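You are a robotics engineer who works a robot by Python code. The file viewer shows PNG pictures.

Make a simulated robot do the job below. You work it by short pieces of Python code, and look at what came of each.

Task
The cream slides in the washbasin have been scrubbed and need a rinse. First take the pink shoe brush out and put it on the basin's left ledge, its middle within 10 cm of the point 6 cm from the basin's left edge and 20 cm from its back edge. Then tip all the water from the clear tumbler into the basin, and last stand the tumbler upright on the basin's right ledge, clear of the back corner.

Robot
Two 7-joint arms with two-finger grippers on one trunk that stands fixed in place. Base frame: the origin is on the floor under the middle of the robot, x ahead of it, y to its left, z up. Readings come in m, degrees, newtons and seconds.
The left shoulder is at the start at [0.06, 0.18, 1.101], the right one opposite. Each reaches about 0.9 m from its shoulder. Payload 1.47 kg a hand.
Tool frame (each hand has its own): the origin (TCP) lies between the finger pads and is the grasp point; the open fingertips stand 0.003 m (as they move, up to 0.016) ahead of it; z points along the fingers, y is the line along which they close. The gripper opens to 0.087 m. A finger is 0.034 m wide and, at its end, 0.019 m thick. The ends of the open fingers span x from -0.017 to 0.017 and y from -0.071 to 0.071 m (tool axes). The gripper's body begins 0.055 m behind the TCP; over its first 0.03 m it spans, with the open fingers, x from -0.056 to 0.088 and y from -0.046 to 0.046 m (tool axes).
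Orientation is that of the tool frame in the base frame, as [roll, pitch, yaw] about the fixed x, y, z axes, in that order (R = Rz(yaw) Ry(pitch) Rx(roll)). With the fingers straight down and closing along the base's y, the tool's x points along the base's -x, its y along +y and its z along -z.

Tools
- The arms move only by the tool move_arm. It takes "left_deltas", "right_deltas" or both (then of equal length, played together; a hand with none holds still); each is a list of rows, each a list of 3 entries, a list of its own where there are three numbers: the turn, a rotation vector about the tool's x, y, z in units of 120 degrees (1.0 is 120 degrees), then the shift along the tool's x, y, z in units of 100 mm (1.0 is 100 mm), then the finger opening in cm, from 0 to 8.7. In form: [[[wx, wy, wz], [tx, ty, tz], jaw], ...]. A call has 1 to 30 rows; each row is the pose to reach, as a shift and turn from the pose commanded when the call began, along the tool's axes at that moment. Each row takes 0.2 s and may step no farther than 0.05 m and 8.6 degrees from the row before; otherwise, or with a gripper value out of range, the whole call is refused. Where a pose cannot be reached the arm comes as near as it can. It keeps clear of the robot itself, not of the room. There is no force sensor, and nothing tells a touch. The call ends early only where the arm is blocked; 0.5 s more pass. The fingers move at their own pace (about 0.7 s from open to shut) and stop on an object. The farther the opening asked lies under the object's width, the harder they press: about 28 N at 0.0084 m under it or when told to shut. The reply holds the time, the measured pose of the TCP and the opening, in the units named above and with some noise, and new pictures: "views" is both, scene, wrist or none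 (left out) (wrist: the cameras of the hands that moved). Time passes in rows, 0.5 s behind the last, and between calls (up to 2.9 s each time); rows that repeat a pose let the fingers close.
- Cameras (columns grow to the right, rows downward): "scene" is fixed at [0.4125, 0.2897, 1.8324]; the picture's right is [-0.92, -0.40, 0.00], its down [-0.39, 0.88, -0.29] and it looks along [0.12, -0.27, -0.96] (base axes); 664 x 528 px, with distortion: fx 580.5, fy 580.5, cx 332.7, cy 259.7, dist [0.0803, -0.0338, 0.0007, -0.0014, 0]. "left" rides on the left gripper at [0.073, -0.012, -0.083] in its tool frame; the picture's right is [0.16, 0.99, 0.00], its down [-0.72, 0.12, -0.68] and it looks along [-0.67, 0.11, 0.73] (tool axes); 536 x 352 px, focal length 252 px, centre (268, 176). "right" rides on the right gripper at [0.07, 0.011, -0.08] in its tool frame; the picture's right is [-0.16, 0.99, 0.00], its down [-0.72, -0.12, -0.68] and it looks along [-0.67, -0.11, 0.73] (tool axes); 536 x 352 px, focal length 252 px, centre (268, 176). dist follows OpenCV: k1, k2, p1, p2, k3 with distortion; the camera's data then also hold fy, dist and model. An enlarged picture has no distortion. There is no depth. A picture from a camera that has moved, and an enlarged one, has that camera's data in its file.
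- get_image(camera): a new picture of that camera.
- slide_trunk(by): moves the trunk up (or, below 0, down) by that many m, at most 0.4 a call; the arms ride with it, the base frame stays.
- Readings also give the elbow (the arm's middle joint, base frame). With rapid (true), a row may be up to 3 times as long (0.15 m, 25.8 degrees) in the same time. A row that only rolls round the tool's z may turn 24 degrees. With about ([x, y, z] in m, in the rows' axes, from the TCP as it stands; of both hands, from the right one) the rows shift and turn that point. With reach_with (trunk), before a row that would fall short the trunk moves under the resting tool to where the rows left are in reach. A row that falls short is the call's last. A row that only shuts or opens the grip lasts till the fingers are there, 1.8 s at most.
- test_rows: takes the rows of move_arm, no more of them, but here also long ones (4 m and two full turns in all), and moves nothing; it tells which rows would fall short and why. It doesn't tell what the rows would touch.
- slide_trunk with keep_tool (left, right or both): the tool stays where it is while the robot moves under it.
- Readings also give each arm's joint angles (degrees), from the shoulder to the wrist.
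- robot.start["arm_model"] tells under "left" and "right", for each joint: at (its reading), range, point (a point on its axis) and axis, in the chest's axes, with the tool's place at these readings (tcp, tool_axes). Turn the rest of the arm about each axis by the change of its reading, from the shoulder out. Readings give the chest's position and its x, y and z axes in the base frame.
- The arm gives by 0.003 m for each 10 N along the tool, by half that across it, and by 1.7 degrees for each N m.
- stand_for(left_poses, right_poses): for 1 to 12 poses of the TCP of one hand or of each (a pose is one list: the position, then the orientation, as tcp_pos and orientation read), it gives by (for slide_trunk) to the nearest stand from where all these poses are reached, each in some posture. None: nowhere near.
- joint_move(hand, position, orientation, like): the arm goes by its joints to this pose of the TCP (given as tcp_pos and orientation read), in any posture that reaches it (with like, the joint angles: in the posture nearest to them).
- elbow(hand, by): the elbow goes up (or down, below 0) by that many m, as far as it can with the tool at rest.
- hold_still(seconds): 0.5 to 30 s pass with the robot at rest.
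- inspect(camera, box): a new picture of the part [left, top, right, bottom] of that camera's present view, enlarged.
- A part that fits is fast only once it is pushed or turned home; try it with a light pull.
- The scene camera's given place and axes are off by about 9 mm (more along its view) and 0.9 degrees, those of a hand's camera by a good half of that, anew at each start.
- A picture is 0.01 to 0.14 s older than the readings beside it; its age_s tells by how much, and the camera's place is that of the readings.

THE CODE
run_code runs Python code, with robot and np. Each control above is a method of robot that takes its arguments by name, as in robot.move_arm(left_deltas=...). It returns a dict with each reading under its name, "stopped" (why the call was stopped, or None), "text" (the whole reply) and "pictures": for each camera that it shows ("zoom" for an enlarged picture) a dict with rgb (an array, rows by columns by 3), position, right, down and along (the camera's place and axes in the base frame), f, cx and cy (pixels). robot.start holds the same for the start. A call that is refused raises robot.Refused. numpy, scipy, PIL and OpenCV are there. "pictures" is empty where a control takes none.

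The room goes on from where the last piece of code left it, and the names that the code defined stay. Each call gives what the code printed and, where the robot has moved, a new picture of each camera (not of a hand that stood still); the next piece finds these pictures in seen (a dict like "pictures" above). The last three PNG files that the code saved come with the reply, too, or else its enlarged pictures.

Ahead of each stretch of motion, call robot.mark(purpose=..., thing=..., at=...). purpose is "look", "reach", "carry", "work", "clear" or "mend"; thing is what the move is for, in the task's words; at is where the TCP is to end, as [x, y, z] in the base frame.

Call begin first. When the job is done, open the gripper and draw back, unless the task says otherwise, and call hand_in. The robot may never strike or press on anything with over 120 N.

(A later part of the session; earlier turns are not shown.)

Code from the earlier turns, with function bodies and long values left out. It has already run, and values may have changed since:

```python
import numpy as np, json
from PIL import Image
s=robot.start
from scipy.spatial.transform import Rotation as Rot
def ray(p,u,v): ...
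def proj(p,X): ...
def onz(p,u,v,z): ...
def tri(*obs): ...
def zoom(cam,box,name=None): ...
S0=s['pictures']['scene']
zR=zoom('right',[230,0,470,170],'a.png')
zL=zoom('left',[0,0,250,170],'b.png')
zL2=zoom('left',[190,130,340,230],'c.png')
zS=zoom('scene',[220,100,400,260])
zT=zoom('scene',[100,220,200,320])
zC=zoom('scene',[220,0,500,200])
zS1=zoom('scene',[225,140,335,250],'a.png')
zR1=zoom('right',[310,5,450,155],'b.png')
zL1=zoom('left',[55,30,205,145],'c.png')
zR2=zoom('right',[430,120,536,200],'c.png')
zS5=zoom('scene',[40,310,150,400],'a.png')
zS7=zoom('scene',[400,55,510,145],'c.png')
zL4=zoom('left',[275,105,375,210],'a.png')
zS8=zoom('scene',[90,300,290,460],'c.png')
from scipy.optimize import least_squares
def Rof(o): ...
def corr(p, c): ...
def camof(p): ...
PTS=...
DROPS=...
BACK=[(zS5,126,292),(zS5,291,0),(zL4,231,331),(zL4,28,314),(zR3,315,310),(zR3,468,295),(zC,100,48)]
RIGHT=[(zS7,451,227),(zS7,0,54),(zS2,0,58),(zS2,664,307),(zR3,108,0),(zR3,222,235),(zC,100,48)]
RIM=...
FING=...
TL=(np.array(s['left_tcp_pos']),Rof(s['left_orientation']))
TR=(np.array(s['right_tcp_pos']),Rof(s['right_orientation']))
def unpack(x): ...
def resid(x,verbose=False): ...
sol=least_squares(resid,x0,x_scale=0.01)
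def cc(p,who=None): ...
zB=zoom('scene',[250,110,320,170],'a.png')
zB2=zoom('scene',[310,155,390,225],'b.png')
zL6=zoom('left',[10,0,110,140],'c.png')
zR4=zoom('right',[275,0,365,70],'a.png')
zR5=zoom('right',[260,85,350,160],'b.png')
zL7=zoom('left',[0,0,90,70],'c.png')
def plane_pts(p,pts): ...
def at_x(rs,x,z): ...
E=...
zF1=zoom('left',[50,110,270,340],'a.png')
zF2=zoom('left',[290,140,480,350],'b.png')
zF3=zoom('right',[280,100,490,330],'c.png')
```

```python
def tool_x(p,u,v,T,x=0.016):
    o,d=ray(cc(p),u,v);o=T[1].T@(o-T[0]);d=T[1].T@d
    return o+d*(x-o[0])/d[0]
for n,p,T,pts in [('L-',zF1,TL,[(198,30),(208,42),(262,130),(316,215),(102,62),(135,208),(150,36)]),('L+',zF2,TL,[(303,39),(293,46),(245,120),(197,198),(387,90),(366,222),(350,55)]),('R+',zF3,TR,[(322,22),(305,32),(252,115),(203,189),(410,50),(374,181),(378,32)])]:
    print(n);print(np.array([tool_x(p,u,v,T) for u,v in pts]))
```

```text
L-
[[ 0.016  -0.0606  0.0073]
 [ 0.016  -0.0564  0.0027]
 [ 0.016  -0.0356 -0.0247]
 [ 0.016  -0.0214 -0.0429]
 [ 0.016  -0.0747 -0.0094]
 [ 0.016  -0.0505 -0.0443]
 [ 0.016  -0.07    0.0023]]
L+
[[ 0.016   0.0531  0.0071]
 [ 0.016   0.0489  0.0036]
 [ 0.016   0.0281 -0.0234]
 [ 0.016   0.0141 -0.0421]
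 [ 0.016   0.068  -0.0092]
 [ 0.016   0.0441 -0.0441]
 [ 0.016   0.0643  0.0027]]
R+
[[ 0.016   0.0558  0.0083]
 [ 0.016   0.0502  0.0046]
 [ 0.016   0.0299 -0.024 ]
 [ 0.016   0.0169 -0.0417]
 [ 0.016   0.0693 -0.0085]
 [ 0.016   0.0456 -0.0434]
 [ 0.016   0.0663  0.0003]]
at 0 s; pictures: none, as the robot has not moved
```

```python
AM=s['arm_model'];CH=np.array(s['chest position'])
def fk(q,side='left',ch=None,full=False):
    m=AM[side];ch=CH if ch is None else ch
    Rm=np.eye(3);t=np.zeros(3);P=[];Ax=[]
    for i in range(7):
        p=np.array(m['point'][i]);a=np.array(m['axis'][i]);a=a/np.linalg.norm(a)
        P.append(Rm@p+t+ch);Ax.append(Rm@a)
        Ri=Rot.from_rotvec(a*np.radians(q[i]-m['at'][i])).as_matrix()
        t=t+Rm@(p-Ri@p);Rm=Rm@Ri
    pos=Rm@np.array(m['tcp'])+t+ch;R=Rm@np.array(m['tool_axes']).T
    return (pos,R,np.array(P),np.array(Ax)) if full else (pos,R)
def ik(pos,R,q0,side='left',ch=None,w=1e-3):
    rg=np.array(AM[side]['range']);q0=np.clip(q0,rg[:,0]+1,rg[:,1]-1)
    def f(q):
        p,Rq=fk(q,side,ch)
        return np.r_[(p-pos)*1000,Rot.from_matrix(R.T@Rq).as_rotvec()*300,(q-q0)*w*10]
    r=least_squares(f,q0,bounds=(rg[:,0],rg[:,1]),max_nfev=60)
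    return r.x,np.linalg.norm(r.fun[:6])
def side_R(psi,alpha=0,roll=0):
    a,p=np.radians(alpha),np.radians(psi)
    z=np.array([np.cos(p)*np.cos(a),np.sin(p)*np.cos(a),-np.sin(a)]);x=np.array([np.cos(p)*np.sin(a),np.sin(p)*np.sin(a),np.cos(a)])
    return np.array([x,np.cross(z,x),z]).T@Rot.from_euler('z',roll,degrees=True).as_matrix()
def eul(R): return Rot.from_matrix(R).as_euler('xyz',degrees=True)
print('door frame',[onz(cc(S0),u,v,0) for u,v in [(475,262),(492,271)]])
def ony(p,u,v,y):
    o,d=ray(p,u,v);return o+d*(y-o[1])/d[1]
print('frame on wall',[ony(cc(S0),u,v,-0.40) for u,v in [(475,262),(664,30),(664,75)]])
print('shelf',[ony(cc(S0),u,v,-0.25) for u,v in [(185,33),(225,20),(240,0)]])
print('right hand cam box',[TR[1].T@(ony(cc(zC),u,v,-0.175)-TR[0]) for u,v in [(511,122),(555,96),(577,128),(558,154),(525,160)]])
print('right hand back box',[TR[1].T@(ony(cc(zC),u,v,-0.18)-TR[0]) for u,v in [(303,40),(324,0),(304,84),(334,94),(340,52)]])
rng=np.random.default_rng(0);rg=np.array(AM['left']['range'])
for name,pos,R in [('pick',[0.808,0.179,0.888],side_R(0,3)),('pick+20',[0.808,0.174,0.888],side_R(20,3)),('pick-15',[0.808,0.183,0.888],side_R(-15,3)),('place',[0.57,-0.31,0.888],side_R(-60,3))]:
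    print(name);sols=[]
    for i in range(25):
        q0=rng.uniform(rg[:,0],rg[:,1])*0.8;q0[:4]=[rng.uniform(-50,30),rng.uniform(20,90),rng.uniform(-90,90),70]
        q,e=ik(np.array(pos),R,q0)
        if e<1: sols.append(np.r_[q,fk(q,full=True)[2][3]*100])
    sols=np.array(sols);print(np.round(sols[np.argsort(sols[:,2])]).astype(int))
```

```text
door frame [array([ 0.2326, -0.3847,  0.    ]), array([ 0.1719, -0.378 ,  0.    ])]
frame on wall [array([ 0.2285, -0.4   , -0.0416]), array([ 0.2196, -0.4   ,  1.1224]), array([ 0.1757, -0.4   ,  1.0409])]
shelf [array([ 0.9701, -0.25  ,  0.9155]), array([ 0.8679, -0.25  ,  1.002 ]), array([ 0.8267, -0.25  ,  1.0683])]
right hand cam box [array([ 0.0661,  0.021 , -0.0955]), array([ 0.0845,  0.021 , -0.1253]), array([ 0.0996,  0.021 , -0.1084]), array([ 0.0942,  0.021 , -0.0842]), array([ 0.0782,  0.021 , -0.0702])]
right hand back box [array([-0.0535,  0.016 , -0.0942]), array([-0.0423,  0.016 , -0.1285]), array([-0.0526,  0.016 , -0.0596]), array([-0.0345,  0.016 , -0.0604]), array([-0.0322,  0.016 , -0.0952])]
pick
[[ -33  118  -96   78 -155   43   72   35   -1   99]
 [ -32  103  -77   78   21  -50 -128   38    0  107]
 [ -28   94  -63   78 -164   53   38   40    3  111]
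 [ -28   94  -63   78 -164   53   38   40    3  111]
 [ -28   94  -63   78 -164   53   38   40    3  111]
 [ -12   76  -31   78    4  -58 -172   42   14  117]
 [   0   72  -11   78   -4  -58  172   42   21  117]
 [   7   71    0   78   -7  -57  164   41   25  116]
 [  12   72    8   78  -10  -56  157   41   27  115]
 [  19   73   19   78  -13  -55  149   40   30  113]
 [  23   75   26   78  -15  -54  143   40   32  112]
 [  24   75   27   78  164   53  -38   40   32  111]
 [  24   75   27   78  164   53  -38   40   32  111]
 [  24   75   27   78  164   53  -38   40   32  111]
 [  26   76   31   78  -17  -52  139   39   33  110]
 [  30   79   36   78  161   51  -46   39   34  109]
 [  35   83   47   78  158   49  -56   38   36  105]
 [  40   90   59   78  -24  -45  113   36   37  101]
 [  42   93   63   78  155   43  -72   35   37   99]
 [  43   95   65   78  -25  -43  105   35   37   98]
 [  44   97   68   78  -26  -42  102   35   37   97]
 [  45  100   72   78  -26  -40   97   34   37   95]
 [  45  101   73   78  154   40  -84   34   36   95]
 [  47  117   94   78  -25  -32   69   31   32   87]]
pick+20
[[ -38  116  -91   74 -124   20   41   34   -4  101]
 [ -37  107  -78   74 -124   28   27   36   -3  105]
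 [ -34   98  -66   74   52  -36 -164   38    0  109]
 [ -32   94  -59   74   50  -41 -170   39    1  111]
 [ -30   92  -56   74   49  -42 -172   39    2  112]
 [ -28   88  -49   74 -134   46    3   40    4  114]
 [ -25   86  -45   74 -136   48    0   40    5  114]
 [ -21   83  -37   74 -140   52   -5   41    8  115]
 [  -6   76  -11   74   27  -62  157   42   17  116]
 [  -1   75   -2   74 -157   64  -29   42   19  115]
 [  11   77   18   74   12  -68  138   42   25  112]
 [  14   78   23   74    9  -69  135   42   26  111]
 [  17   79   27   74    6  -69  131   41   27  110]
 [  20   81   33   74    3  -69  127   41   29  109]
 [  21   82   35   74    2  -70  126   41   29  108]
 [  23   83   38   74   -1  -70  123   41   30  107]
 [  33   96   62   74  164   67  -75   38   32   99]
 [  33   96   62   74  164   67  -75   38   32   99]
 [  33   96   62   74  164   67  -75   38   32   99]
 [  33   96   62   74  164   67  -75   38   32   99]
 [  35  100   69   74  -21  -65   99   37   32   97]
 [  36  103   73   74  157   64  -84   37   32   95]
 [  38  110   82   74  -29  -61   88   35   30   92]]
pick-15
[[ -26  114  -94   76 -164   62   72   38    2  100]
 [ -26  114  -94   76 -164   62   72   38    2  100]
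 [ -26  113  -93   76   15  -63 -109   38    2  101]
 [ -18   86  -54   76   -8  -65 -143   42   10  113]
 [ -14   81  -45   76  -13  -64 -150   42   13  115]
 [ -11   78  -39   76  164   62   25   42   15  116]
 [  -7   76  -32   76  -19  -61 -160   42   18  116]
 [  -7   76  -32   76  161   61   20   42   18  116]
 [  -1   73  -21   76  -24  -58 -168   42   21  117]
 [   1   72  -18   76  155   58   10   42   22  117]
 [  15   70    4   76  146   51   -5   41   29  115]
 [  17   71    9   76  -35  -49  172   40   30  114]
 [  19   71   11   76  -36  -48  171   40   31  114]
 [  28   74   27   76  -40  -42  159   39   35  111]
 [  31   76   32   76  -41  -40  155   38   36  110]
 [  32   77   34   76  138   39  -27   38   36  109]
 [  32   77   35   76  -42  -38  153   38   36  109]
 [  35   79   40   76  -43  -36  148   37   37  108]
 [  36   79   40   76  -43  -36  148   37   37  107]
 [  39   83   48   76  -44  -32  141   36   38  105]
 [  45   90   62   76  -42  -25  124   34   39  100]
 [  45   91   63   76  138   24  -57   34   39  100]
 [  49  103   79   76  -28  -16   92   32   38   93]
 [  49  118  100   76 -164   14 -155   30   33   87]
 [  49  118  100   76 -164   14 -155   30   33   87]]
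place
[[ -75  112  -66   86    8  -72 -120   18  -16  107]
 [ -74  111  -65   86    7  -73 -121   18  -16  107]
 [ -68  101  -52   86   -2  -73 -135   22  -15  112]
 [ -55   89  -34   86  -14  -70 -154   28  -10  117]
 [ -41   82  -15   86  -25  -65 -171   34   -4  119]
 [ -40   82  -14   86  -25  -64 -172   35   -3  119]
 [ -40   82  -14   86  -25  -64 -172   35   -3  119]
 [ -40   82  -14   86  -25  -64 -172   35   -3  119]
 [ -35   81   -8   86  152   62    3   36   -1  119]
 [ -34   81   -6   86  151   61    2   36   -1  119]
 [ -31   81   -2   86  149   60   -2   37    1  118]
 [ -24   81    7   86  -34  -56  171   39    4  117]
 [ -18   82   14   86  -36  -52  164   40    7  115]
 [ -12   84   22   86  141   48  -23   42    9  113]
 [  -8   87   28   86  -40  -45  151   42   11  111]
 [  -5   88   33   86  139   42  -33   42   13  110]
 [  -1   91   37   86  139   39  -38   42   14  108]
 [   8  100   51   86  -40  -30  124   42   17  101]
 [  10  102   54   86  -39  -28  119   41   17  100]
 [  10  102   54   86  142   28  -62   41   17  100]
 [  18  118   72   86  -17  -18   75   37   18   91]
 [  18  118   72   86  -17  -18   75   37   18   91]]
at 0 s; pictures: none, as the robot has not moved
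```

```python
from scipy.interpolate import CubicSpline, PchipInterpolator
from scipy.spatial.transform import RotationSpline, Slerp
cmd={'left':(np.array([0.528,0.2020,1.1735]),Rof([180,0,180]),8.7),'right':(np.array([0.5583,-0.1963,1.1345]),Rof([180,0,180]),8.7)}
def path(side,vias,n=None,vmax=0.04,wmax=7.5,start=None,ease=True):
    """vias: list of (pos,R,jaw); smooth path with eased timing"""
    W=[start or cmd[side]]+list(vias)
    P=np.array([w[0] for w in W],float);Rs=Rot.from_matrix(np.array([w[1] for w in W]));J=np.array([w[2] for w in W],float)
    d=[max(np.linalg.norm(P[i+1]-P[i])/vmax,np.degrees((Rs[i].inv()*Rs[i+1]).magnitude())/wmax,1e-3) for i in range(len(W)-1)]
    t=np.r_[0,np.cumsum(d)]
    fp=PchipInterpolator(t,P);rv=(Rs[0].inv()*Rs).as_rotvec();fr=PchipInterpolator(t,rv);fj=PchipInterpolator(t,J)
    def make(n):
        u=np.arange(1,n+1)/n
        if ease:
            a=min(0.5,2.5/n);v=1/(1-a)
            u=np.where(u<a,v*u*u/(2*a),np.where(u>1-a,1-v*(1-u)**2/(2*a),v*(u-a/2)))
        return [(fp(x*t[-1]),(Rs[0]*Rot.from_rotvec(fr(x*t[-1]))).as_matrix(),float(fj(x*t[-1]))) for x in u]
    if n: return make(n)
    n=max(2,int(t[-1]))
    while True:
        L=make(n);A=[W[0]]+L
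        if all(np.linalg.norm(A[i+1][0]-A[i][0])<=vmax*1.1 and np.degrees(Rot.from_matrix(A[i][1].T@A[i+1][1]).magnitude())<=wmax*1.1 for i in range(n)): return L
        n+=1
def rows(side,L):
    p0,R0_,_=cmd[side]
    return [[(Rot.from_matrix(R0_.T@R).as_rotvec()/np.radians(120)).tolist(),(R0_.T@(p-p0)/0.1).tolist(),float(np.clip(j,0,8.7))] for p,R,j in L]
last=s
def go(left=None,right=None,views=None,**kw):
    global last
    a={}
    if left: a['left_deltas']=rows('left',left)
    if right: a['right_deltas']=rows('right',right)
    if views: a['views']=views
    r=robot.move_arm(**a,**kw);last=r
    print(r['text'])
    for sd,L in (('left',left),('right',right)):
        if L:
            cmd[sd]=L[-1]
            print(sd,'err mm',(np.array(r[sd+'_tcp_pos'])-L[-1][0])*1000,'deg',np.degrees(Rot.from_matrix(Rof(r[sd+'_orientation'])@L[-1][1].T).as_rotvec()))
    return r
def test(left=None,right=None):
    a={}
    if left: a['left_deltas']=rows('left',left)
    if right: a['right_deltas']=rows('right',right)
    r=robot.test_rows(**a);print(r['text']);return r
def brush_R(yaw,roll,pitch=0):
    # brush axes: long axis toward head, rolled so that top normal leans to -y; pitch>0: head up
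    B=Rot.from_euler('xyz',[roll,-pitch,yaw],degrees=True).as_matrix()
    return B@np.diag([-1,1,-1])
Rg=brush_R(-14.3,26,1.5)
hc=np.array([0.603,-0.1268,0.836])
pg=hc-0.004*Rg[:,2]
pre=pg-0.085*Rg[:,2]
print(eul(Rg),pg,pre)
LA=path('left',[(np.array([0.56,0.0,1.10]),brush_R(-7,10),7.0),(np.array([0.587,-0.155,0.975]),brush_R(-13,23,1),5.3),(pre,Rg,5.0)])
park=(np.array([0.30,-0.26,1.20]),Rof([180,0,180]),8.7)
RA=path('right',[park],n=10);RA=RA+[RA[-1]]*(len(LA)-len(RA))
print(len(LA))
r=test(LA,RA);print({k:v for k,v in r.items() if k!='text'})
q,e=ik(pg,Rg,np.array(s['left_joint angles']));print(q,e,fk(q,full=True)[2])
q,e=ik(park[0],park[1],np.array(s['right_joint angles']),'right');print(q,e,fk(q,'right',full=True)[2])
```

```text
[154.    1.5 165.7] [ 0.6025 -0.1285  0.8396] [ 0.5913 -0.1641  0.916 ]
15
every row is in reach
{'stopped': None, 'every row is in reach': '', 'pictures': {}}
[-36.6624  82.3683  -7.7175  56.6033 -36.4783  67.0979  41.3291] 0.0028325653501562456 [[ 0.0607  0.1224  0.944 ]
 [ 0.0607  0.1792  1.0996]
 [ 0.1476  0.1235  1.1354]
 [ 0.3571 -0.0182  1.1839]
 [ 0.4419 -0.0859  1.1491]
 [ 0.5773 -0.2091  1.0125]
 [ 0.5864 -0.1798  0.9496]]
[-12.3635 -20.7842  -4.5529 125.811  -21.9025  78.7408  13.2055] 0.0014304917616293007 [[ 0.0607 -0.1234  0.944 ]
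 [ 0.0607 -0.1802  1.0996]
 [ 0.0229 -0.223   1.1927]
 [-0.0306 -0.3231  1.4239]
 [ 0.0818 -0.3112  1.437 ]
 [ 0.3    -0.2599  1.3924]
 [ 0.3    -0.26    1.3224]]
at 0 s; pictures: scene
```

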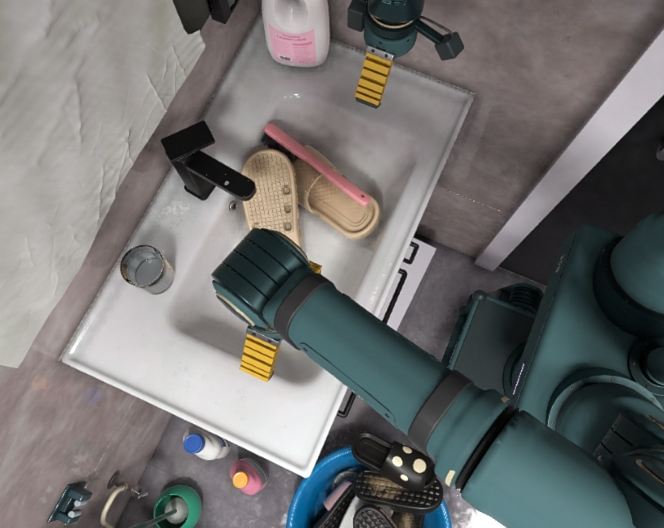

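```python
park=(np.array([0.33,-0.235,1.24]),Rof([180,0,180]),8.7)
RA=path('right',[park],n=9);RA=RA+[RA[-1]]*(len(LA)-len(RA))
def chain(L,q,side):
    out=[]
    for p,R,j in L:
        q,e=ik(p,R,q,side);P=fk(q,side,full=True)[2]
        out.append((q,np.vstack([np.linspace(P[1],P[3],6),np.linspace(P[3],P[5],8),np.linspace(P[5],p,5),p+R[:,1]*0.05,p-R[:,1]*0.05,p+R@[0.075,0,-0.095]])))
    return out
a=chain(LA,np.array(s['left_joint angles']),'left');b=chain(RA,np.array(s['right_joint angles']),'right')
dm=[np.linalg.norm(x[1][:,None]-y[1][None],axis=2).min() for x,y in zip(a,b)]
print(np.round(dm,3),b[-1][1][5])
assert min(dm)>0.15
robot.mark(purpose='reach',thing='pink shoe brush',at=pg.tolist())
r=go(LA,RA)
```

```text
[0.295 0.273 0.246 0.23  0.23  0.218 0.215 0.214 0.207 0.178 0.155 0.143
 0.139 0.141 0.142] [ 0.0039 -0.3243  1.4312]
Traceback (most recent call last):
  File "code17", line 13, in <module>
    assert min(dm)>0.15
           ^^^^^^^^^^^^
AssertionError
at 0 s; pictures: none, as the robot has not moved
```

```python
park=(np.array([0.31,-0.24,1.25]),Rof([180,0,180]),8.7)
RA=path('right',[park],n=9);RA=RA+[RA[-1]]*(len(LA)-len(RA))
b=chain(RA,np.array(s['right_joint angles']),'right')
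dm=[np.linalg.norm(x[1][:,None]-y[1][None],axis=2).min() for x,y in zip(a,b)]
print(np.round(dm,3),b[-1][1][5])
assert min(dm)>0.145
robot.mark(purpose='reach',thing='pink shoe brush',at=pg.tolist())
r=go(LA,RA)
```

```text
[0.295 0.274 0.248 0.236 0.24  0.228 0.23  0.234 0.221 0.196 0.173 0.161
 0.157 0.16  0.162] [-0.0158 -0.3286  1.4253]
time_s: 3.9
left_tcp_pos: [0.5916, -0.1633, 0.9169]
left_orientation: [154.1, 1.6, 165.7]
left_gripper_width: 0.0516
left_joint angles: [-38.9, 78.0, -2.2, 53.3, -38.4, 76.8, 41.3]
left_elbow: [0.3457, -0.0167, 1.2136]
right_tcp_pos: [0.3101, -0.2406, 1.2504]
right_orientation: [180.0, 0.0, -180.0]
right_gripper_width: 0.0867
right_joint angles: [-18.3, -18.6, -3.5, 117.6, -20.5, 86.7, 17.3]
right_elbow: [-0.0156, -0.3278, 1.4262]
left joints allow a turn about the tool's z of: [220.0, -160.0]
right joints allow a turn about the tool's z of: [190.0, -230.0]
trunk travel left (down, up): [-0.1, 0.13]
chest position: [0.0307, -0.0005, 1.0996]
chest axes: [[1.0, 0.0, 0.0], [0.0, 1.0, 0.0], [0.0, 0.0, 1.0]]
left err mm [0.2658 0.789  0.9347] deg [-0.1216 -0.0722 -0.0027]
right err mm [ 0.1 -0.6  0.4] deg [0. 0. 0.]
at 4 s; pictures: scene, right, left
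```

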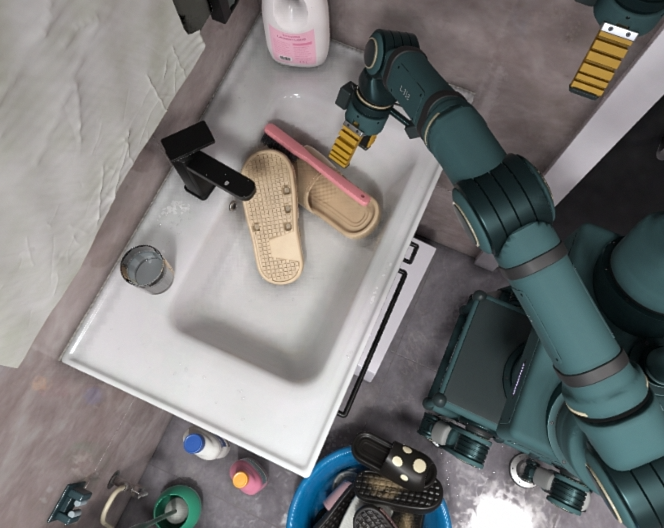

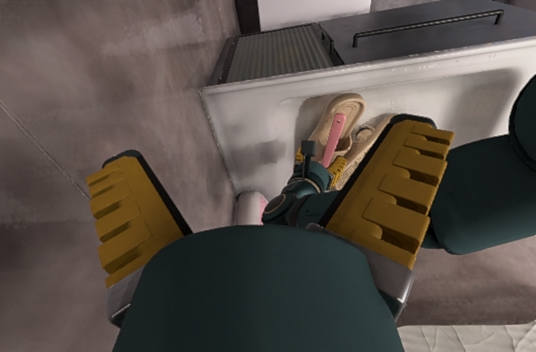

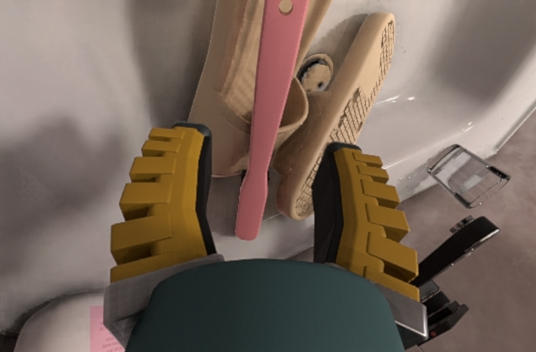

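```python
from PIL import ImageDraw
def overlay(p,pts,name,lines=(),scale=1):
    q=cc(p);im=Image.fromarray(p['rgb']).resize((p['rgb'].shape[1]*scale,p['rgb'].shape[0]*scale),Image.LANCZOS);d=ImageDraw.Draw(im)
    for X in pts:
        u,v=(proj(q,X)+0.5)*scale;d.ellipse([u-2,v-2,u+2,v+2],fill=(0,255,0))
    for l in lines: d.line([tuple((proj(q,X)+0.5)*scale) for X in l],fill=(0,120,255))
    im.save(name)
L1=seen['left'];L1['who']='L';S1=seen['scene'];R1=seen['right'];R1['who']='R'
T1=(np.array(last['left_tcp_pos']),Rof(last['left_orientation']))
mp=[[0.57,-0.1308,0.833],[0.57,-0.111,0.8435],[0.6,-0.138,0.8345],[0.6,-0.119,0.844],[0.63,-0.145,0.836],[0.63,-0.128,0.844],[0.549,-0.1147,0.8351],[0.7735,-0.1798,0.8392],[0.7737,-0.1612,0.8461],hc]
z1=zoom('left',[130,0,400,250]);z1['who']='L'
overlay(z1,mp,'a.png',scale=2)
z2=zoom('left',[100,100,440,300],'b.png');z2['who']='L'
z3=zoom('scene',[280,60,440,220],'c.png')
```

```text
at 4 s; pictures: a.png, b.png, c.png
```

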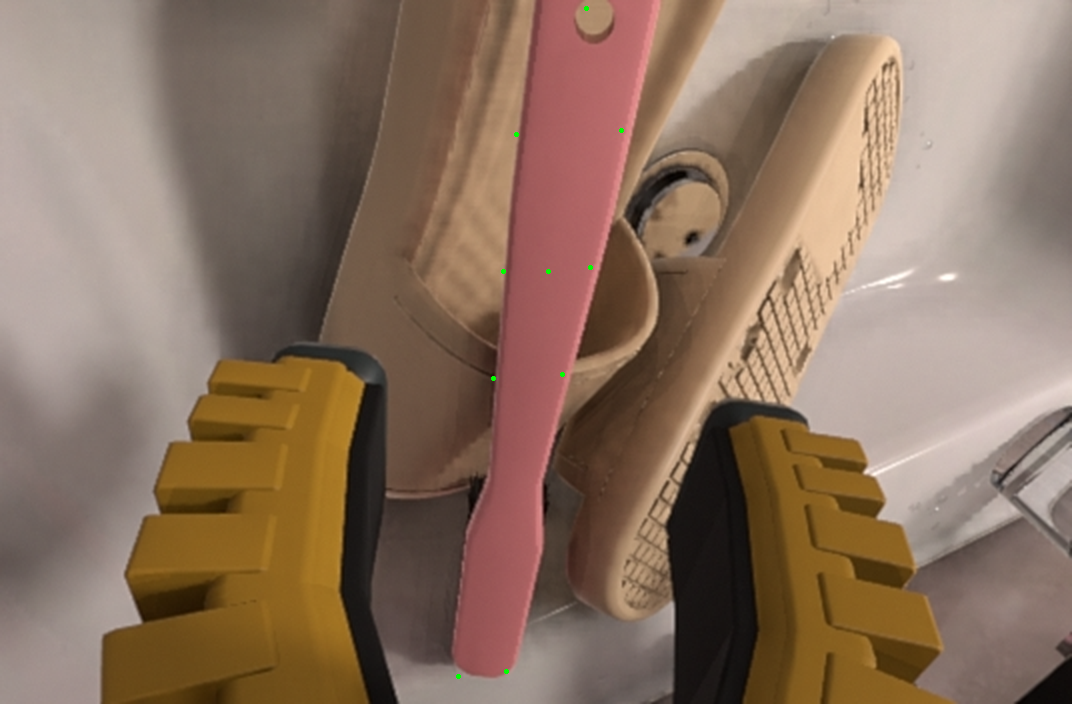

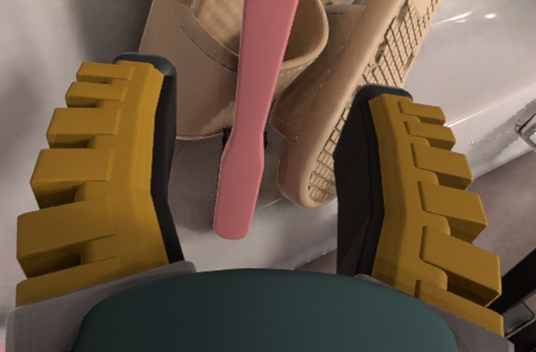

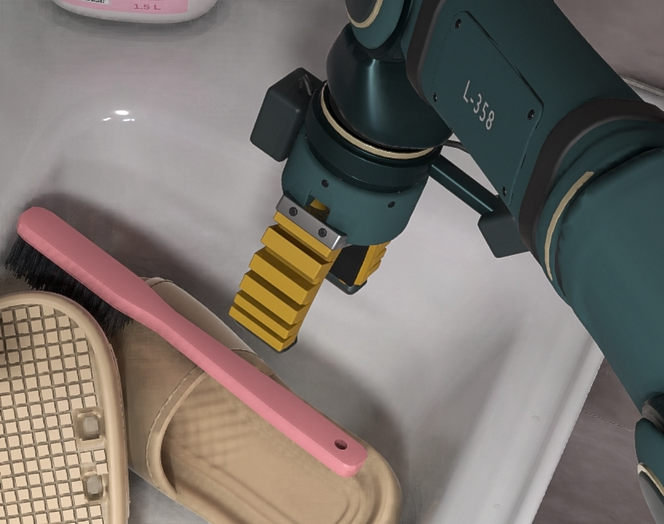

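```python
z4=zoom('left',[410,130,530,220],'a.png');z4['who']='L'
z5=zoom('right',[170,55,270,125],'b.png');z5['who']='R'
z6=zoom('right',[70,135,200,250],'c.png');z6['who']='R'
T1R=(np.array(last['right_tcp_pos']),Rof(last['right_orientation']))
```

```text
at 4 s; pictures: a.png, b.png, c.png
```

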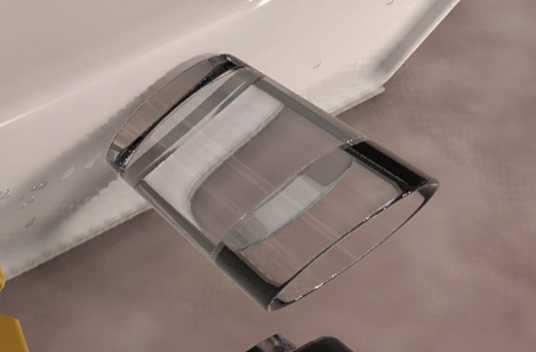

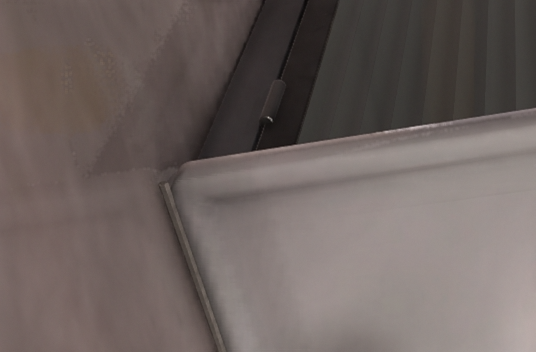

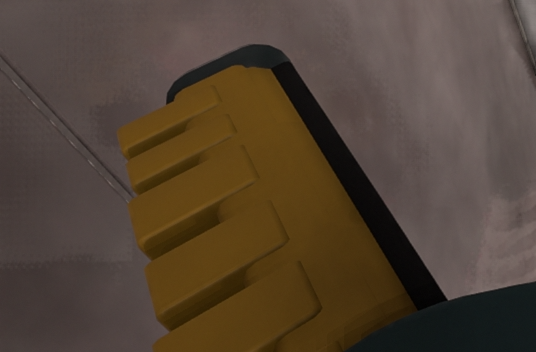

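```python
PTS['hole']=[(zS,504,314),(zR,225,5),(z1,296.5,10)]
PTS['caulkL']=[(zS5,126,292),(zL4,231,331),(z4,384,89)]
PTS['caulkR']=[(zS7,451,227),(z5,164,183)]
PTS['tip']=[(zS,191,82),(zR1,74,345),(zL1,36,319),(z1,240,338)]
names=list(PTS)
RIGHT2=RIGHT+[(z5,164,183),(z5,224,350)]
RIMS=RIM+[(z4,439,184),(z4,269,310),(z4,362,258),(z4,345,241)]
BASE=[(zT,458,290),(zT,360,388),(zT,425,355),(zL2,170,102),(zR2,238,150),(zR2,365,58),(zR2,290,80),(z4,107,160),(z4,225,54),(z4,155,90)]
KOBS=[(zF1,102,62,TL,-1),(zF2,387,90,TL,1),(zF3,410,50,TR,1),(z6,117,131,T1R,-1)]
def circ_res(p,u,v,c,r):
    o,d=ray(p,u,v);a=np.linspace(0,2*np.pi,721);X=np.array(c)+r*np.c_[np.cos(a),np.sin(a),0*a]
    e=np.linalg.norm(np.cross(X-o,d),axis=1);i=e.argmin()
    t=np.array([-np.sin(a[i]),np.cos(a[i]),0]);n=np.cross(t,d);n/=np.linalg.norm(n)
    return (X[i]-o)@n
def resid2(x,verbose=False):
    C,g,F=unpack(x[:39]);rb=x[39]
    zl,xb,yr,zc,yaw,tx,ty,tz,tr=g
    memo={}
    def c_(p):
        if id(p) not in memo: memo[id(p)]=corr(p,C[camof(p)])
        return memo[id(p)]
    r=[]
    r+=list(C['S'][:2]/0.005)+[C['S'][2]/0.008]+list(C['S'][3:]/np.radians(0.55))
    for k in 'LR': r+=list(C[k][:3]/0.003)+list(C[k][3:]/np.radians(0.33))
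    out={}
    for n in names:
        obs=[(c_(p),u,v) for p,u,v in PTS[n]]
        X,e=tri(*obs);out[n]=(X,e)
        for ob in obs:
            o,d=ray(*ob);r+=list(np.cross(X-o,d)/(0.0012 if n!='tip' else 0.003))
    for a,p,b in DROPS: r+=list((onz(c_(zS8),*a,zl)-onz(c_(p),*b,zl))[:2]/0.001)
    ex=np.array([np.cos(yaw),np.sin(yaw),0]);ey=np.array([-np.sin(yaw),np.cos(yaw),0])
    for p,u,v in BACK: r.append((onz(c_(p),u,v,zc)@ex-xb)/0.0015)
    for p,u,v in RIGHT2: r.append((onz(c_(p),u,v,zc)@ey-yr)/0.0015)
    r+=[(out['caulkL'][0][2]-zc)/0.003,(out['caulkR'][0][2]-zc)/0.003]
    for p,u,v in RIMS: r.append(circ_res(c_(p),u,v,[tx,ty,tz],tr)/0.001)
    for p,u,v in BASE: r.append(circ_res(c_(p),u,v,[tx,ty,zl+0.001],rb)/0.0012)
    for i,(a,b) in enumerate(FING):
        for (p,u,v),T in ((a,TR),(b,TL)):
            X=T[0]+T[1]@F[i];o,d=ray(c_(p),u,v);r+=list(np.cross(X-o,d)/0.001)
    for p,u,v,T,sg in KOBS:
        X=T[0]+T[1]@(F[1]*[1,sg,1]);o,d=ray(c_(p),u,v);r+=list(np.cross(X-o,d)/0.0008)
    r+=[(F[0][0]+0.017)/0.001,(F[1][0]-0.017)/0.001,(F[0][1]-0.070)/0.002,(F[1][1]-F[0][1])/0.0005,(F[0][2]-F[1][2])/0.0005,(F[0][2]+0.008)/0.008,(F[2][0]+F[3][0])/0.001,(F[2][1]-F[3][1])/0.0005,(F[2][2]-F[3][2])/0.0005]
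    if verbose: return out,np.array(r)
    return np.array(r)
sol2=least_squares(resid2,np.r_[sol.x,0.03],x_scale=0.01,diff_step=None)
C,g,F=unpack(sol2.x[:39]);cov=np.linalg.inv(sol2.jac.T@sol2.jac);sd=np.sqrt(np.diag(cov))
print(sol2.cost,len(sol2.fun))
for k in C: print(k,C[k][:3],np.degrees(C[k][3:]))
print('zl,xb,yr,zc,yaw,tx,ty,tz,tr',g,sd[18:27],'rb',sol2.x[39]);print(F)
out,r_=resid2(sol2.x,True)
for n in out: print(n,out[n])
print(np.round(r_,1))
E['A'].append((z1,[(267,0),(254,135),(247,215)]));E['B'].append((z1,[(328,0),(298,135),(278,200)]))
for x in (0.57,0.6,0.63):
  for n,l in E.items():
    rs=[plane_pts(*a) for a in l]
    zs=np.arange(0.8,0.88,0.0005);ys=np.array([[at_x(r,x,z) for r in rs] for z in zs]);i=ys.std(1).argmin()
    print(x,n,round(zs[i],4),ys[i])
for n,p,T,pts in [('L-',z2,T1,[(160,57),(166,76),(158,150),(156,185),(170,262),(78,68)]),('L+',z2,T1,[(370,87),(366,105),(378,170),(384,215),(370,275),(440,110)])]:
    print(n);print(np.array([tool_x(p,u,v,T) for u,v in pts]))
```

```text
31.444907938614982 216
S [-0.0018 -0.0028 -0.0154] [-0.2497 -0.8331 -0.1199]
L [ 0.0015 -0.0075 -0.0015] [-0.0243 -0.1255  0.2844]
R [ 0.0008 -0.0017 -0.0087] [ 0.0749  0.3449 -0.1428]
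zl,xb,yr,zc,yaw,tx,ty,tz,tr [ 0.8358  0.8979 -0.3927  0.8439 -0.0065  0.8226  0.1808  0.9192  0.0355] [0.0019 0.0023 0.0022 0.0023 0.0025 0.0016 0.001  0.0017 0.0004] rb 0.030248171746207825
[[-0.0174  0.0729 -0.0075]
 [ 0.0167  0.0729 -0.0076]
 [-0.0096  0.0359 -0.0634]
 [ 0.0091  0.036  -0.0633]]
lug1 (array([ 0.6842, -0.0673,  0.8346]), [0.0005, 0.0005, 0.0001])
lug2 (array([ 0.6701, -0.0403,  0.8186]), [0.0002, 0.0007, 0.0008])
lug3 (array([ 0.6575, -0.0117,  0.8049]), [0.0005, 0.0003, 0.0003])
lug4 (array([0.7138, 0.0117, 0.8014]), [0.0018, 0.0014, 0.0005])
lug5 (array([ 0.7475, -0.0346,  0.828 ]), [0.001, 0.001])
over (array([ 0.7749, -0.0098,  0.7977]), [0.0003, 0.0003])
hole (array([ 0.5481, -0.1129,  0.84  ]), [0.0008, 0.0012, 0.0011])
caulkL (array([0.8988, 0.375 , 0.8435]), [0.0008, 0.0006, 0.0009])
tip (array([ 0.7735, -0.1708,  0.8458]), [0.0003, 0.0011, 0.0011, 0.0013])
caulkR (array([ 0.4307, -0.396 ,  0.8432]), [0.0003, 0.0003])
[-0.4 -0.6 -1.9 -0.5 -1.5 -0.2  0.5 -2.5 -0.5 -0.1 -0.4  0.9  0.3 -0.6
 -2.9  0.2  1.  -0.4  0.2  0.3 -0.  -0.1 -0.4 -0.1 -0.   0.  -0.  -0.1
 -0.  -0.   0.1 -0.5 -0.1  0.2  0.6 -0.2 -0.2  0.3 -0.1 -0.  -0.2 -0.1
  0.2 -0.1  0.1 -0.9 -1.2  0.1  0.3  0.9  0.6  0.4  0.2  0.1  0.2 -0.8
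 -0.2  0.2  0.8 -0.3 -0.2  0.1 -0.1  0.2 -0.1  0.2  0.5  0.4 -0.1 -0.9
  0.4 -0.1  0.5 -0.8 -0.2  0.1 -0.6 -0.  -0.3  0.  -0.4 -0.   0.2  0.7
 -0.1 -0.1  0.  -0.2  0.3 -0.2 -0.2 -0.3  0.1  0.2  0.2  0.4  0.2  0.1
 -0.1 -0.2 -0.2 -0.   0.3 -0.1 -0.3 -0.1 -0.7 -0.3  0.3  0.5 -0.   0.1
 -0.4  0.2 -0.4  0.1 -0.9 -0.1 -0.4  0.3  0.3  0.   0.1 -0.2  0.   0.1
 -0.2 -0.1 -0.6  0.2 -1.4  1.8 -0.6  0.3  0.2  0.2 -0.4  0.2 -0.3  1.3
 -0.9 -0.1 -0.3  0.3 -0.1 -0.2  0.4  0.6 -0.3  0.2 -0.1  0.4 -0.6 -0.3
 -0.1 -0.4  0.3 -0.1 -0.5 -0.9 -0.4  0.8 -0.3 -1.6  1.2  0.1 -0.2 -0.1
 -0.4  0.4  0.6  0.9 -0.   0.2 -0.1 -0.3 -0.   0.5  0.8 -0.4 -0.2  0.1
 -0.   0.1 -0.3  0.2 -0.3 -0.2 -0.1  0.2 -0.3  0.2  0.  -0.1  0.  -0.8
 -0.3 -0.4  0.1 -0.3 -0.3 -0.1 -0.5 -0.5  0.6  0.1  0.3 -0.4 -0.3  1.5
 -0.   0.2  0.1 -0.5 -0.1 -0. ]
0.57 A 0.835 [-0.1297 -0.1295 -0.1278 -0.1274]
0.57 B 0.8465 [-0.1104 -0.1085 -0.1075 -0.1072]
0.57 C 0.8365 [-0.1042 -0.1041 -0.104 ]
0.6 A 0.837 [-0.1371 -0.1362 -0.1349 -0.1346]
0.6 B 0.8465 [-0.1185 -0.1163 -0.1164 -0.1153]
0.6 C 0.837 [-0.1123 -0.1124 -0.1125]
0.63 A 0.8385 [-0.1439 -0.1418 -0.1421 -0.1414]
0.63 B 0.846 [-0.1273 -0.1247 -0.1263 -0.125 ]
0.63 C 0.838 [-0.1212 -0.1214 -0.1211]
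L-
[[ 0.016  -0.0318  0.0202]
 [ 0.016  -0.0285  0.0114]
 [ 0.016  -0.0254 -0.0167]
 [ 0.016  -0.0239 -0.0266]
 [ 0.016  -0.0183 -0.0432]
 [ 0.016  -0.0511  0.0101]]
L+
[[ 0.016   0.0305  0.0186]
 [ 0.016   0.0274  0.0093]
 [ 0.016   0.0253 -0.0158]
 [ 0.016   0.0238 -0.0288]
 [ 0.016   0.0178 -0.0428]
 [ 0.016   0.0502  0.0113]]
at 4 s; pictures: none, as the robot has not moved
```

```python
hc=np.array([0.602,-0.1246,0.838]);Rg=brush_R(-14.3,26,1.5);pg=hc-0.003*Rg[:,2]
robot.mark(purpose='reach',thing='pink shoe brush',at=pg.tolist())
L=path('left',[(pg,Rg,4.2)],n=5)
L+=[(pg,Rg,0.0)]
r=go(L)
```

```text
time_s: 6.2
left_tcp_pos: [0.6014, -0.1255, 0.8409]
left_orientation: [153.9, 1.6, 165.7]
left_gripper_width: 0.0208
left_joint angles: [-34.3, 81.5, -3.0, 57.7, -41.9, 68.2, 43.7]
left_elbow: [0.3639, -0.0061, 1.1869]
right_tcp_pos: [0.31, -0.2406, 1.2505]
right_orientation: [180.0, 0.0, -180.0]
right_gripper_width: 0.0867
right_joint angles: [-18.3, -18.6, -3.5, 117.5, -20.5, 86.7, 17.3]
right_elbow: [-0.0156, -0.3278, 1.4262]
left joints allow a turn about the tool's z of: [220.0, -160.0]
trunk travel left (down, up): [-0.1, 0.13]
chest position: [0.0306, -0.0005, 1.0994]
chest axes: [[1.0, 0.0, 0.0001], [0.0, 1.0, 0.0], [-0.0001, 0.0, 1.0]]
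left err mm [-0.2068  0.3569  0.2045] deg [ 0.0722 -0.1216  0.0027]
at 6 s; pictures: scene, left
```

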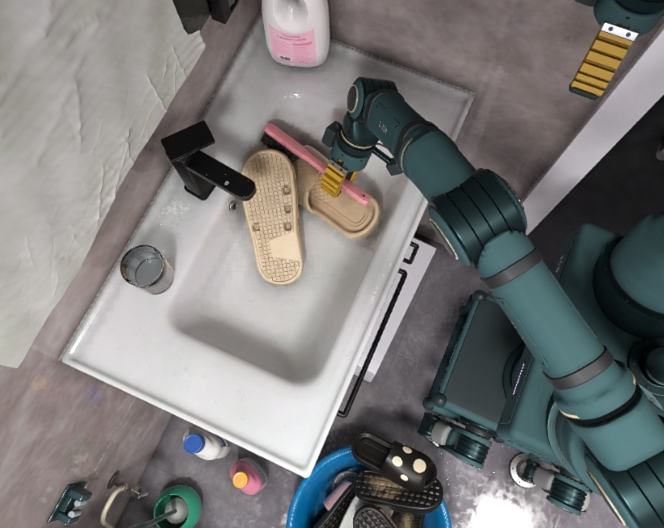

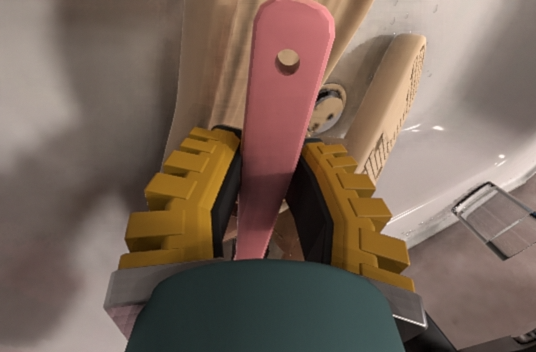

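```python
Rp=brush_R(0,0,6)
pp=np.array([0.635,0.309,0.856])
V=[(pg+[-0.012,-0.012,0.07],brush_R(-14,24,2.5),0),(np.array([0.545,-0.07,1.015]),brush_R(-12,16,6),0),(np.array([0.545,0.10,1.045]),brush_R(-6,7,7),0),(np.array([0.615,0.28,0.985]),brush_R(-1,1,6),0),(pp+[0,0,0.045],Rp,0)]
L=path('left',V,vmax=0.04)
print(len(L))
tipb=np.array([p+R@[-0.18,0,0.036] for p,R,j in L]);print(np.round(tipb,3))
test(L)
robot.mark(purpose='carry',thing='pink shoe brush',at=pp.tolist())
r=go(L)
```

```text
21
[[ 0.78  -0.158  0.821]
 [ 0.777 -0.164  0.843]
 [ 0.771 -0.167  0.878]
 [ 0.76  -0.163  0.913]
 [ 0.745 -0.146  0.95 ]
 [ 0.731 -0.122  0.982]
 [ 0.726 -0.095  1.001]
 [ 0.726 -0.063  1.011]
 [ 0.727 -0.024  1.02 ]
 [ 0.727  0.018  1.027]
 [ 0.727  0.06   1.031]
 [ 0.728  0.098  1.031]
 [ 0.736  0.137  1.026]
 [ 0.749  0.177  1.017]
 [ 0.765  0.215  1.004]
 [ 0.782  0.248  0.989]
 [ 0.795  0.273  0.972]
 [ 0.805  0.29   0.95 ]
 [ 0.812  0.302  0.916]
 [ 0.816  0.308  0.892]
 [ 0.818  0.309  0.884]]
every row is in reach
time_s: 11.0
left_tcp_pos: [0.6335, 0.3094, 0.9031]
left_orientation: [179.9, 6.0, -179.8]
left_gripper_width: 0.0201
left_joint angles: [10.9, 45.9, -2.5, 84.5, -25.1, 41.9, 4.4]
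left_elbow: [0.3422, 0.3088, 1.2948]
right_tcp_pos: [0.3101, -0.2406, 1.2505]
right_orientation: [180.0, 0.0, -180.0]
right_gripper_width: 0.0867
right_joint angles: [-18.3, -18.6, -3.4, 117.5, -20.5, 86.7, 17.3]
right_elbow: [-0.0156, -0.3278, 1.4262]
left joints allow a turn about the tool's z of: [200.0, -220.0]
trunk travel left (down, up): [-0.1, 0.13]
chest position: [0.0307, -0.0005, 1.0995]
chest axes: [[1.0, 0.0, 0.0], [0.0, 1.0, 0.0], [0.0, 0.0, 1.0]]
left err mm [-1.5  0.4  2.1] deg [0.0995 0.0002 0.2105]
at 11 s; pictures: scene, left
```

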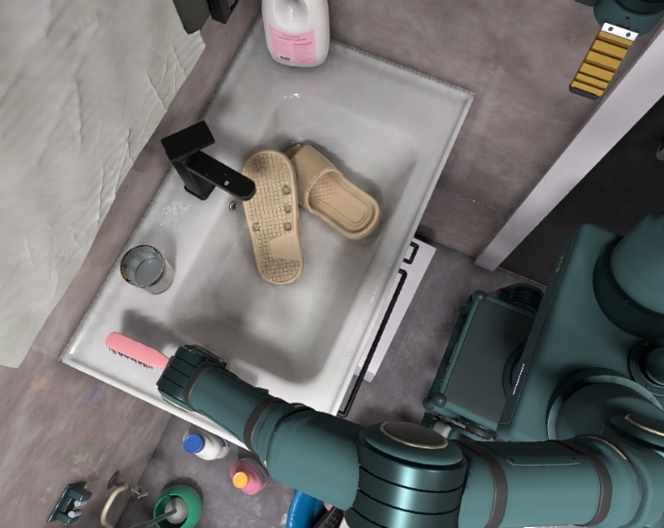

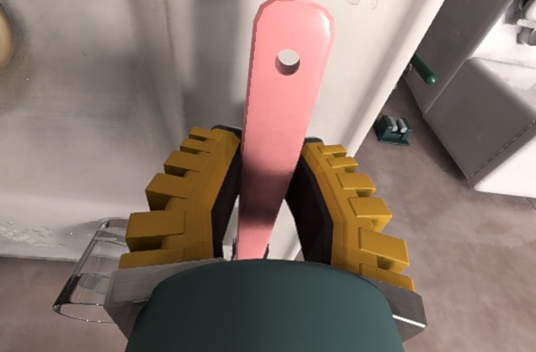

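```python
def line_hit(p,u,v,X0,d0):
    o,d=ray(cc(p),u,v);A=np.c_[d0,-d];t=np.linalg.lstsq(A,o-X0,rcond=None)[0];return t[0],np.linalg.norm(X0+t[0]*d0-o-t[1]*d)
def in_tool(X,p=pg,R=Rg): return R.T@(X-p)
def on_tool_y(pic,u,v,T,y):
    o,d=ray(cc(pic),u,v);o=T[1].T@(o-T[0]);d=T[1].T@d;return o+d*(y-o[1])/d[1]
Tg=(pg,Rg)
print('tip top',in_tool(out['tip'][0]),'hole',in_tool(out['hole'][0]))
for y in (0.012,0.015):
  print(y,[on_tool_y(zB,u,v,Tg,y) for u,v in [(165,172),(158,194),(120,277),(195,337),(400,465),(445,403),(420,360)]])
print([on_tool_y(z3,u,v,Tg,0.013) for u,v in [(22,235),(7,266),(125,332),(352,477),(355,465)]])
z7=zoom('scene',[85,300,215,410],'a.png')
z8=zoom('left',[190,0,370,130],'b.png');z8['who']='L'
T2=(np.array(last['left_tcp_pos']),Rof(last['left_orientation']))
tipw=T2[0]+T2[1]@in_tool(out['tip'][0]);print(tipw,proj(cc(z7),tipw))
hw=T2[0]+T2[1]@in_tool(out['hole'][0]);print(hw,proj(cc(z8),hw))
rr=robot.get_image(camera='right');Image.fromarray(rr['pictures']['right']['rgb']).save('c.png')
```

```text
tip top [-0.1777 -0.0008 -0.0009] hole [ 0.0551 -0.0003 -0.0009]
0.012 [array([-0.1705,  0.012 , -0.0023]), array([-0.1709,  0.012 ,  0.0045]), array([-0.175 ,  0.012 ,  0.0327]), array([-0.1528,  0.012 ,  0.0338]), array([-0.0952,  0.012 ,  0.0277]), array([-0.0896,  0.012 ,  0.0038]), array([-0.0984,  0.012 , -0.0022])]
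0.015 [array([-0.1688,  0.015 , -0.0053]), array([-0.1691,  0.015 ,  0.0014]), array([-0.1733,  0.015 ,  0.0296]), array([-0.1511,  0.015 ,  0.0307]), array([-0.0938,  0.015 ,  0.0246]), array([-0.0882,  0.015 ,  0.0008]), array([-0.097 ,  0.015 , -0.0052])]
[array([-0.1688,  0.013 ,  0.0022]), array([-0.1734,  0.013 ,  0.0306]), array([-0.0872,  0.013 ,  0.0162]), array([0.0732, 0.013 , 0.0015]), array([ 0.0716,  0.013 , -0.0075])]
[0.8102 0.3092 0.9226] [131.8063 183.9561]
[0.5787 0.3089 0.8983] [313.5788 167.4666]
at 11 s; pictures: a.png, b.png, c.png
```

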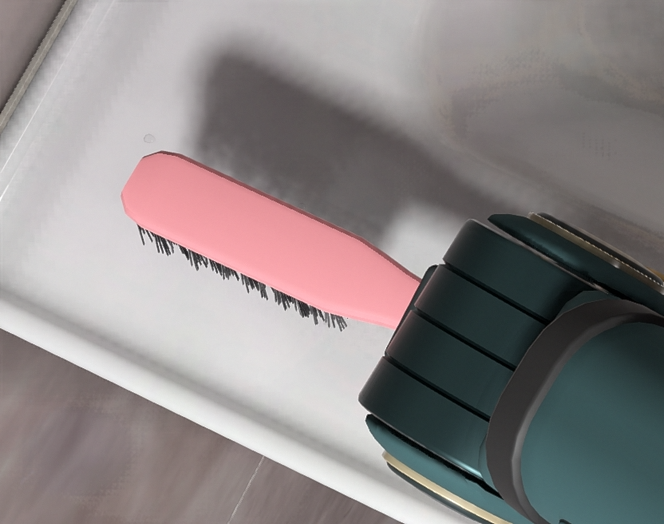

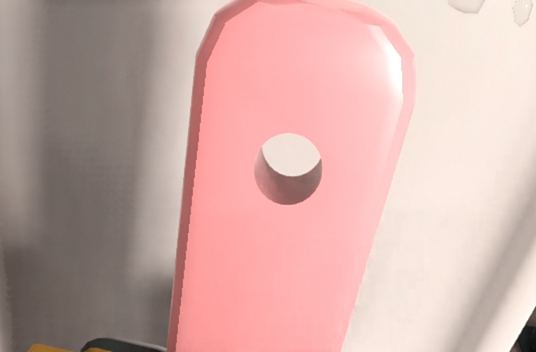

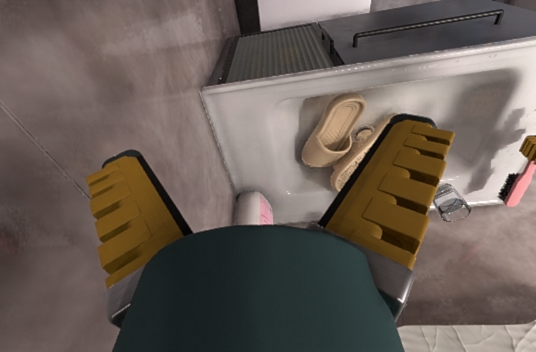

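```python
z9=zoom('right',[456,130,536,220],'a.png');z9['who']='R'
P=[T2[0]+T2[1]@np.array(v) for v in [[-0.178,0,-0.001],[-0.175,-0.012,0.032],[-0.095,-0.012,0.032],[-0.17,-0.014,0.009],[-0.09,-0.014,0.009],[-0.09,-0.014,-0.001]]]
overlay(z9,P,'a.png',scale=2)
```

```text
at 11 s; pictures: a.png
```

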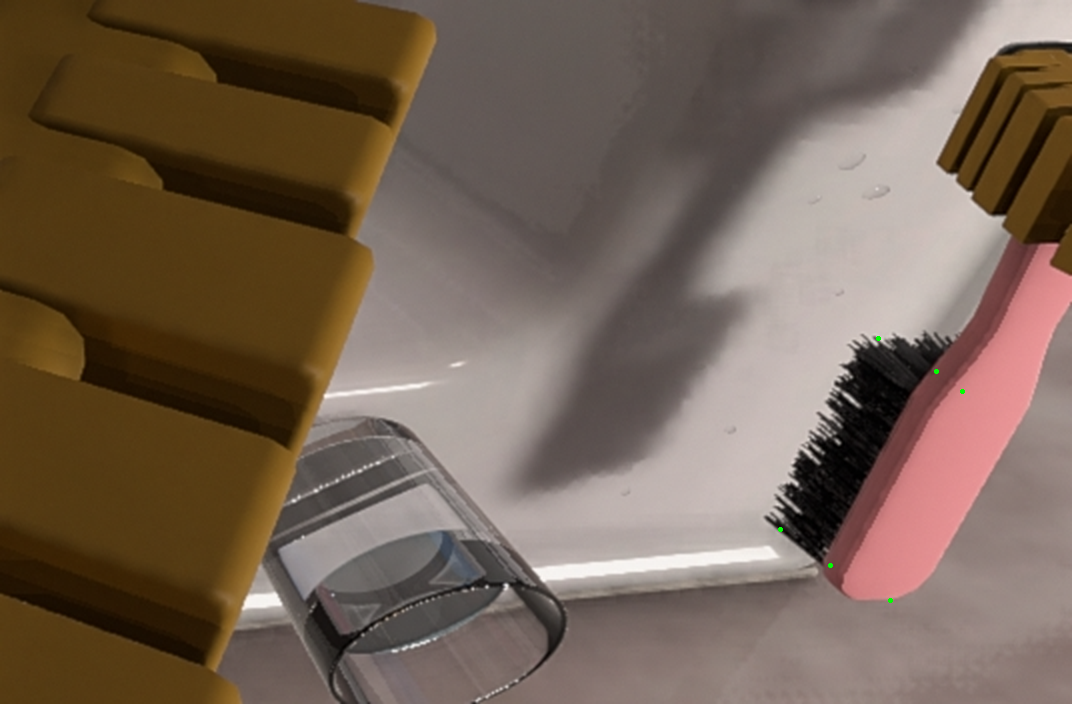

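```python
TC=np.array([g[5],g[6]]);print(TC)
def grasp_pose(c,psi,alpha,z,zc=0.005):
    R=side_R(psi,alpha);return np.array([c[0],c[1],z])-zc*R[:,2],R
def ik3(pos,R,q0,j3=0.0,side='left'):
    rg=np.array(AM[side]['range']).copy();rg[6]=[-260,260]
    def f(q):
        p,Rq=fk(q,side);return np.r_[(p-pos)*1000,Rot.from_matrix(R.T@Rq).as_rotvec()*300,(q[2]-j3)*0.3]
    r=least_squares(f,np.clip(q0,rg[:,0]+1,rg[:,1]-1),bounds=(rg[:,0],rg[:,1]));return r.x,np.linalg.norm(r.fun[:6])
def body(q):
    p,R,P,_=fk(q,full=True)
    pts=[[x,y,0.005] for x in(-.017,.017) for y in (-.073,.073)]+[[0.10,-0.012,-0.1],[0.094,-0.012,-0.08],[-0.055,0,-0.06],[-0.055,0,-0.12]]
    return p,R,P,np.array([p+R@np.array(v) for v in pts])
qf=np.array([7,71,0,78,-7,-57,160.])
for psi in (0,10,15):
    p,R=grasp_pose(TC,psi,5,0.893)
    print('grasp',psi,ik3(p,R,qf)[0].round(0),'pre',ik3(p-0.09*R[:,2]+[0,0,0.015],R,qf)[0].round(0))
for psi in (-35,-45,-55):
    p,R=grasp_pose([0.58,-0.32],psi,5,0.893);print('place',psi,ik3(p,R,qf)[0].round(0),ik3(p,R,qf,20)[0].round(0))
qs,_=ik3(np.array([0.615,0.295,0.96]),brush_R(0,0,15),np.array(last['left_joint angles']),-2.5);print(qs.round(0))
p,R=grasp_pose(TC,10,5,0.893);ppre=p-0.10*R[:,2]+[0,0,0.015];qe,_=ik3(ppre,R,qf,5);print(qe.round(0),ppre)
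for t in np.linspace(0,1,11):
    p_,R_,P_,B_=body(qs+(qe-qs)*t);print(round(t,1),p_.round(3),'minz',B_[:,2].min().round(3),'maxx',B_[:,0].max().round(3),'miny',B_[:,1].min().round(3),'wrist',P_[5].round(3))
```

```text
[0.8226 0.1808]
grasp 0 [  7.  71.   0.  77.  -6. -53. 163.] pre [  7.  60.   0. 101.  -6. -66. 162.]
grasp 10 [  3.  72.   0.  75.   9. -57. 155.] pre [  1.  62.   0.  99.  10. -71. 157.]
grasp 15 [  2.  73.  -0.  74.  16. -59. 152.] pre [ -1.  64.   0.  98.  18. -73. 155.]
place -35 [-40.  82.   0.  87.   9. -63. 161.] [-24.  85.  20.  87.  -0. -64. 142.]
place -45 [-36.  81.   0.  88.  -7. -60. 167.] [-20.  84.  20.  88. -13. -57. 147.]
place -55 [-32.  80.   0.  87. -23. -56. 173.] [-16.  83.  20.  86. -28. -49. 154.]
[  9.  35.  -2.  97. -28.  32.   9.]
[  5.  62.   5. 102.   9. -73. 153.] [0.7195 0.1627 0.9172]
0.0 [0.615 0.295 0.96 ] minz 0.951 maxx 0.653 miny 0.222 wrist [0.565 0.295 1.146]
0.1 [0.642 0.263 0.946] minz 0.922 maxx 0.676 miny 0.188 wrist [0.568 0.279 1.123]
0.2 [0.666 0.234 0.936] minz 0.898 maxx 0.713 miny 0.165 wrist [0.57  0.262 1.101]
0.3 [0.687 0.21  0.93 ] minz 0.879 maxx 0.741 miny 0.142 wrist [0.57  0.245 1.079]
0.4 [0.705 0.19  0.926] minz 0.868 maxx 0.759 miny 0.113 wrist [0.569 0.229 1.057]
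0.5 [0.719 0.174 0.924] minz 0.86 maxx 0.768 miny 0.096 wrist [0.566 0.212 1.035]
0.6 [0.728 0.164 0.923] minz 0.856 maxx 0.77 miny 0.093 wrist [0.562 0.195 1.014]
0.7 [0.734 0.159 0.922] minz 0.859 maxx 0.766 miny 0.098 wrist [0.556 0.178 0.993]
0.8 [0.734 0.157 0.92 ] minz 0.869 maxx 0.754 miny 0.086 wrist [0.549 0.162 0.973]
0.9 [0.729 0.159 0.919] minz 0.877 maxx 0.739 miny 0.085 wrist [0.541 0.146 0.953]
1.0 [0.72  0.163 0.917] minz 0.868 maxx 0.739 miny 0.091 wrist [0.531 0.129 0.934]
at 11 s; pictures: none, as the robot has not moved
```

```python
Rp=brush_R(0,0,7.5);pp=np.array([0.635,0.309,0.8575])
robot.mark(purpose='carry',thing='pink shoe brush',at=pp.tolist())
r=go(path('left',[(pp,Rp,0)],n=5))
z10=zoom('right',[456,110,536,210],'a.png');z10['who']='R'
```

```text
time_s: 12.4
left_tcp_pos: [0.6349, 0.309, 0.8613]
left_orientation: [-179.9, 7.4, 179.8]
left_gripper_width: 0.0207
left_joint angles: [12.0, 49.6, -3.4, 85.2, -26.1, 35.6, 4.7]
left_elbow: [0.357, 0.3123, 1.2701]
right_tcp_pos: [0.3098, -0.2407, 1.2505]
right_orientation: [180.0, 0.0, -180.0]
right_gripper_width: 0.0867
right_joint angles: [-18.3, -18.6, -3.4, 117.5, -20.5, 86.7, 17.3]
right_elbow: [-0.0156, -0.3278, 1.4262]
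left joints allow a turn about the tool's z of: [200.0, -220.0]
trunk travel left (down, up): [-0.1, 0.13]
chest position: [0.0304, -0.0006, 1.0995]
chest axes: [[1.0, 0.0, 0.0003], [0.0, 1.0, 0.0001], [-0.0003, -0.0001, 1.0]]
left err mm [-0.1  0.   3.8] deg [-0.099   0.1002 -0.213 ]
at 12 s; pictures: scene, left, a.png
```

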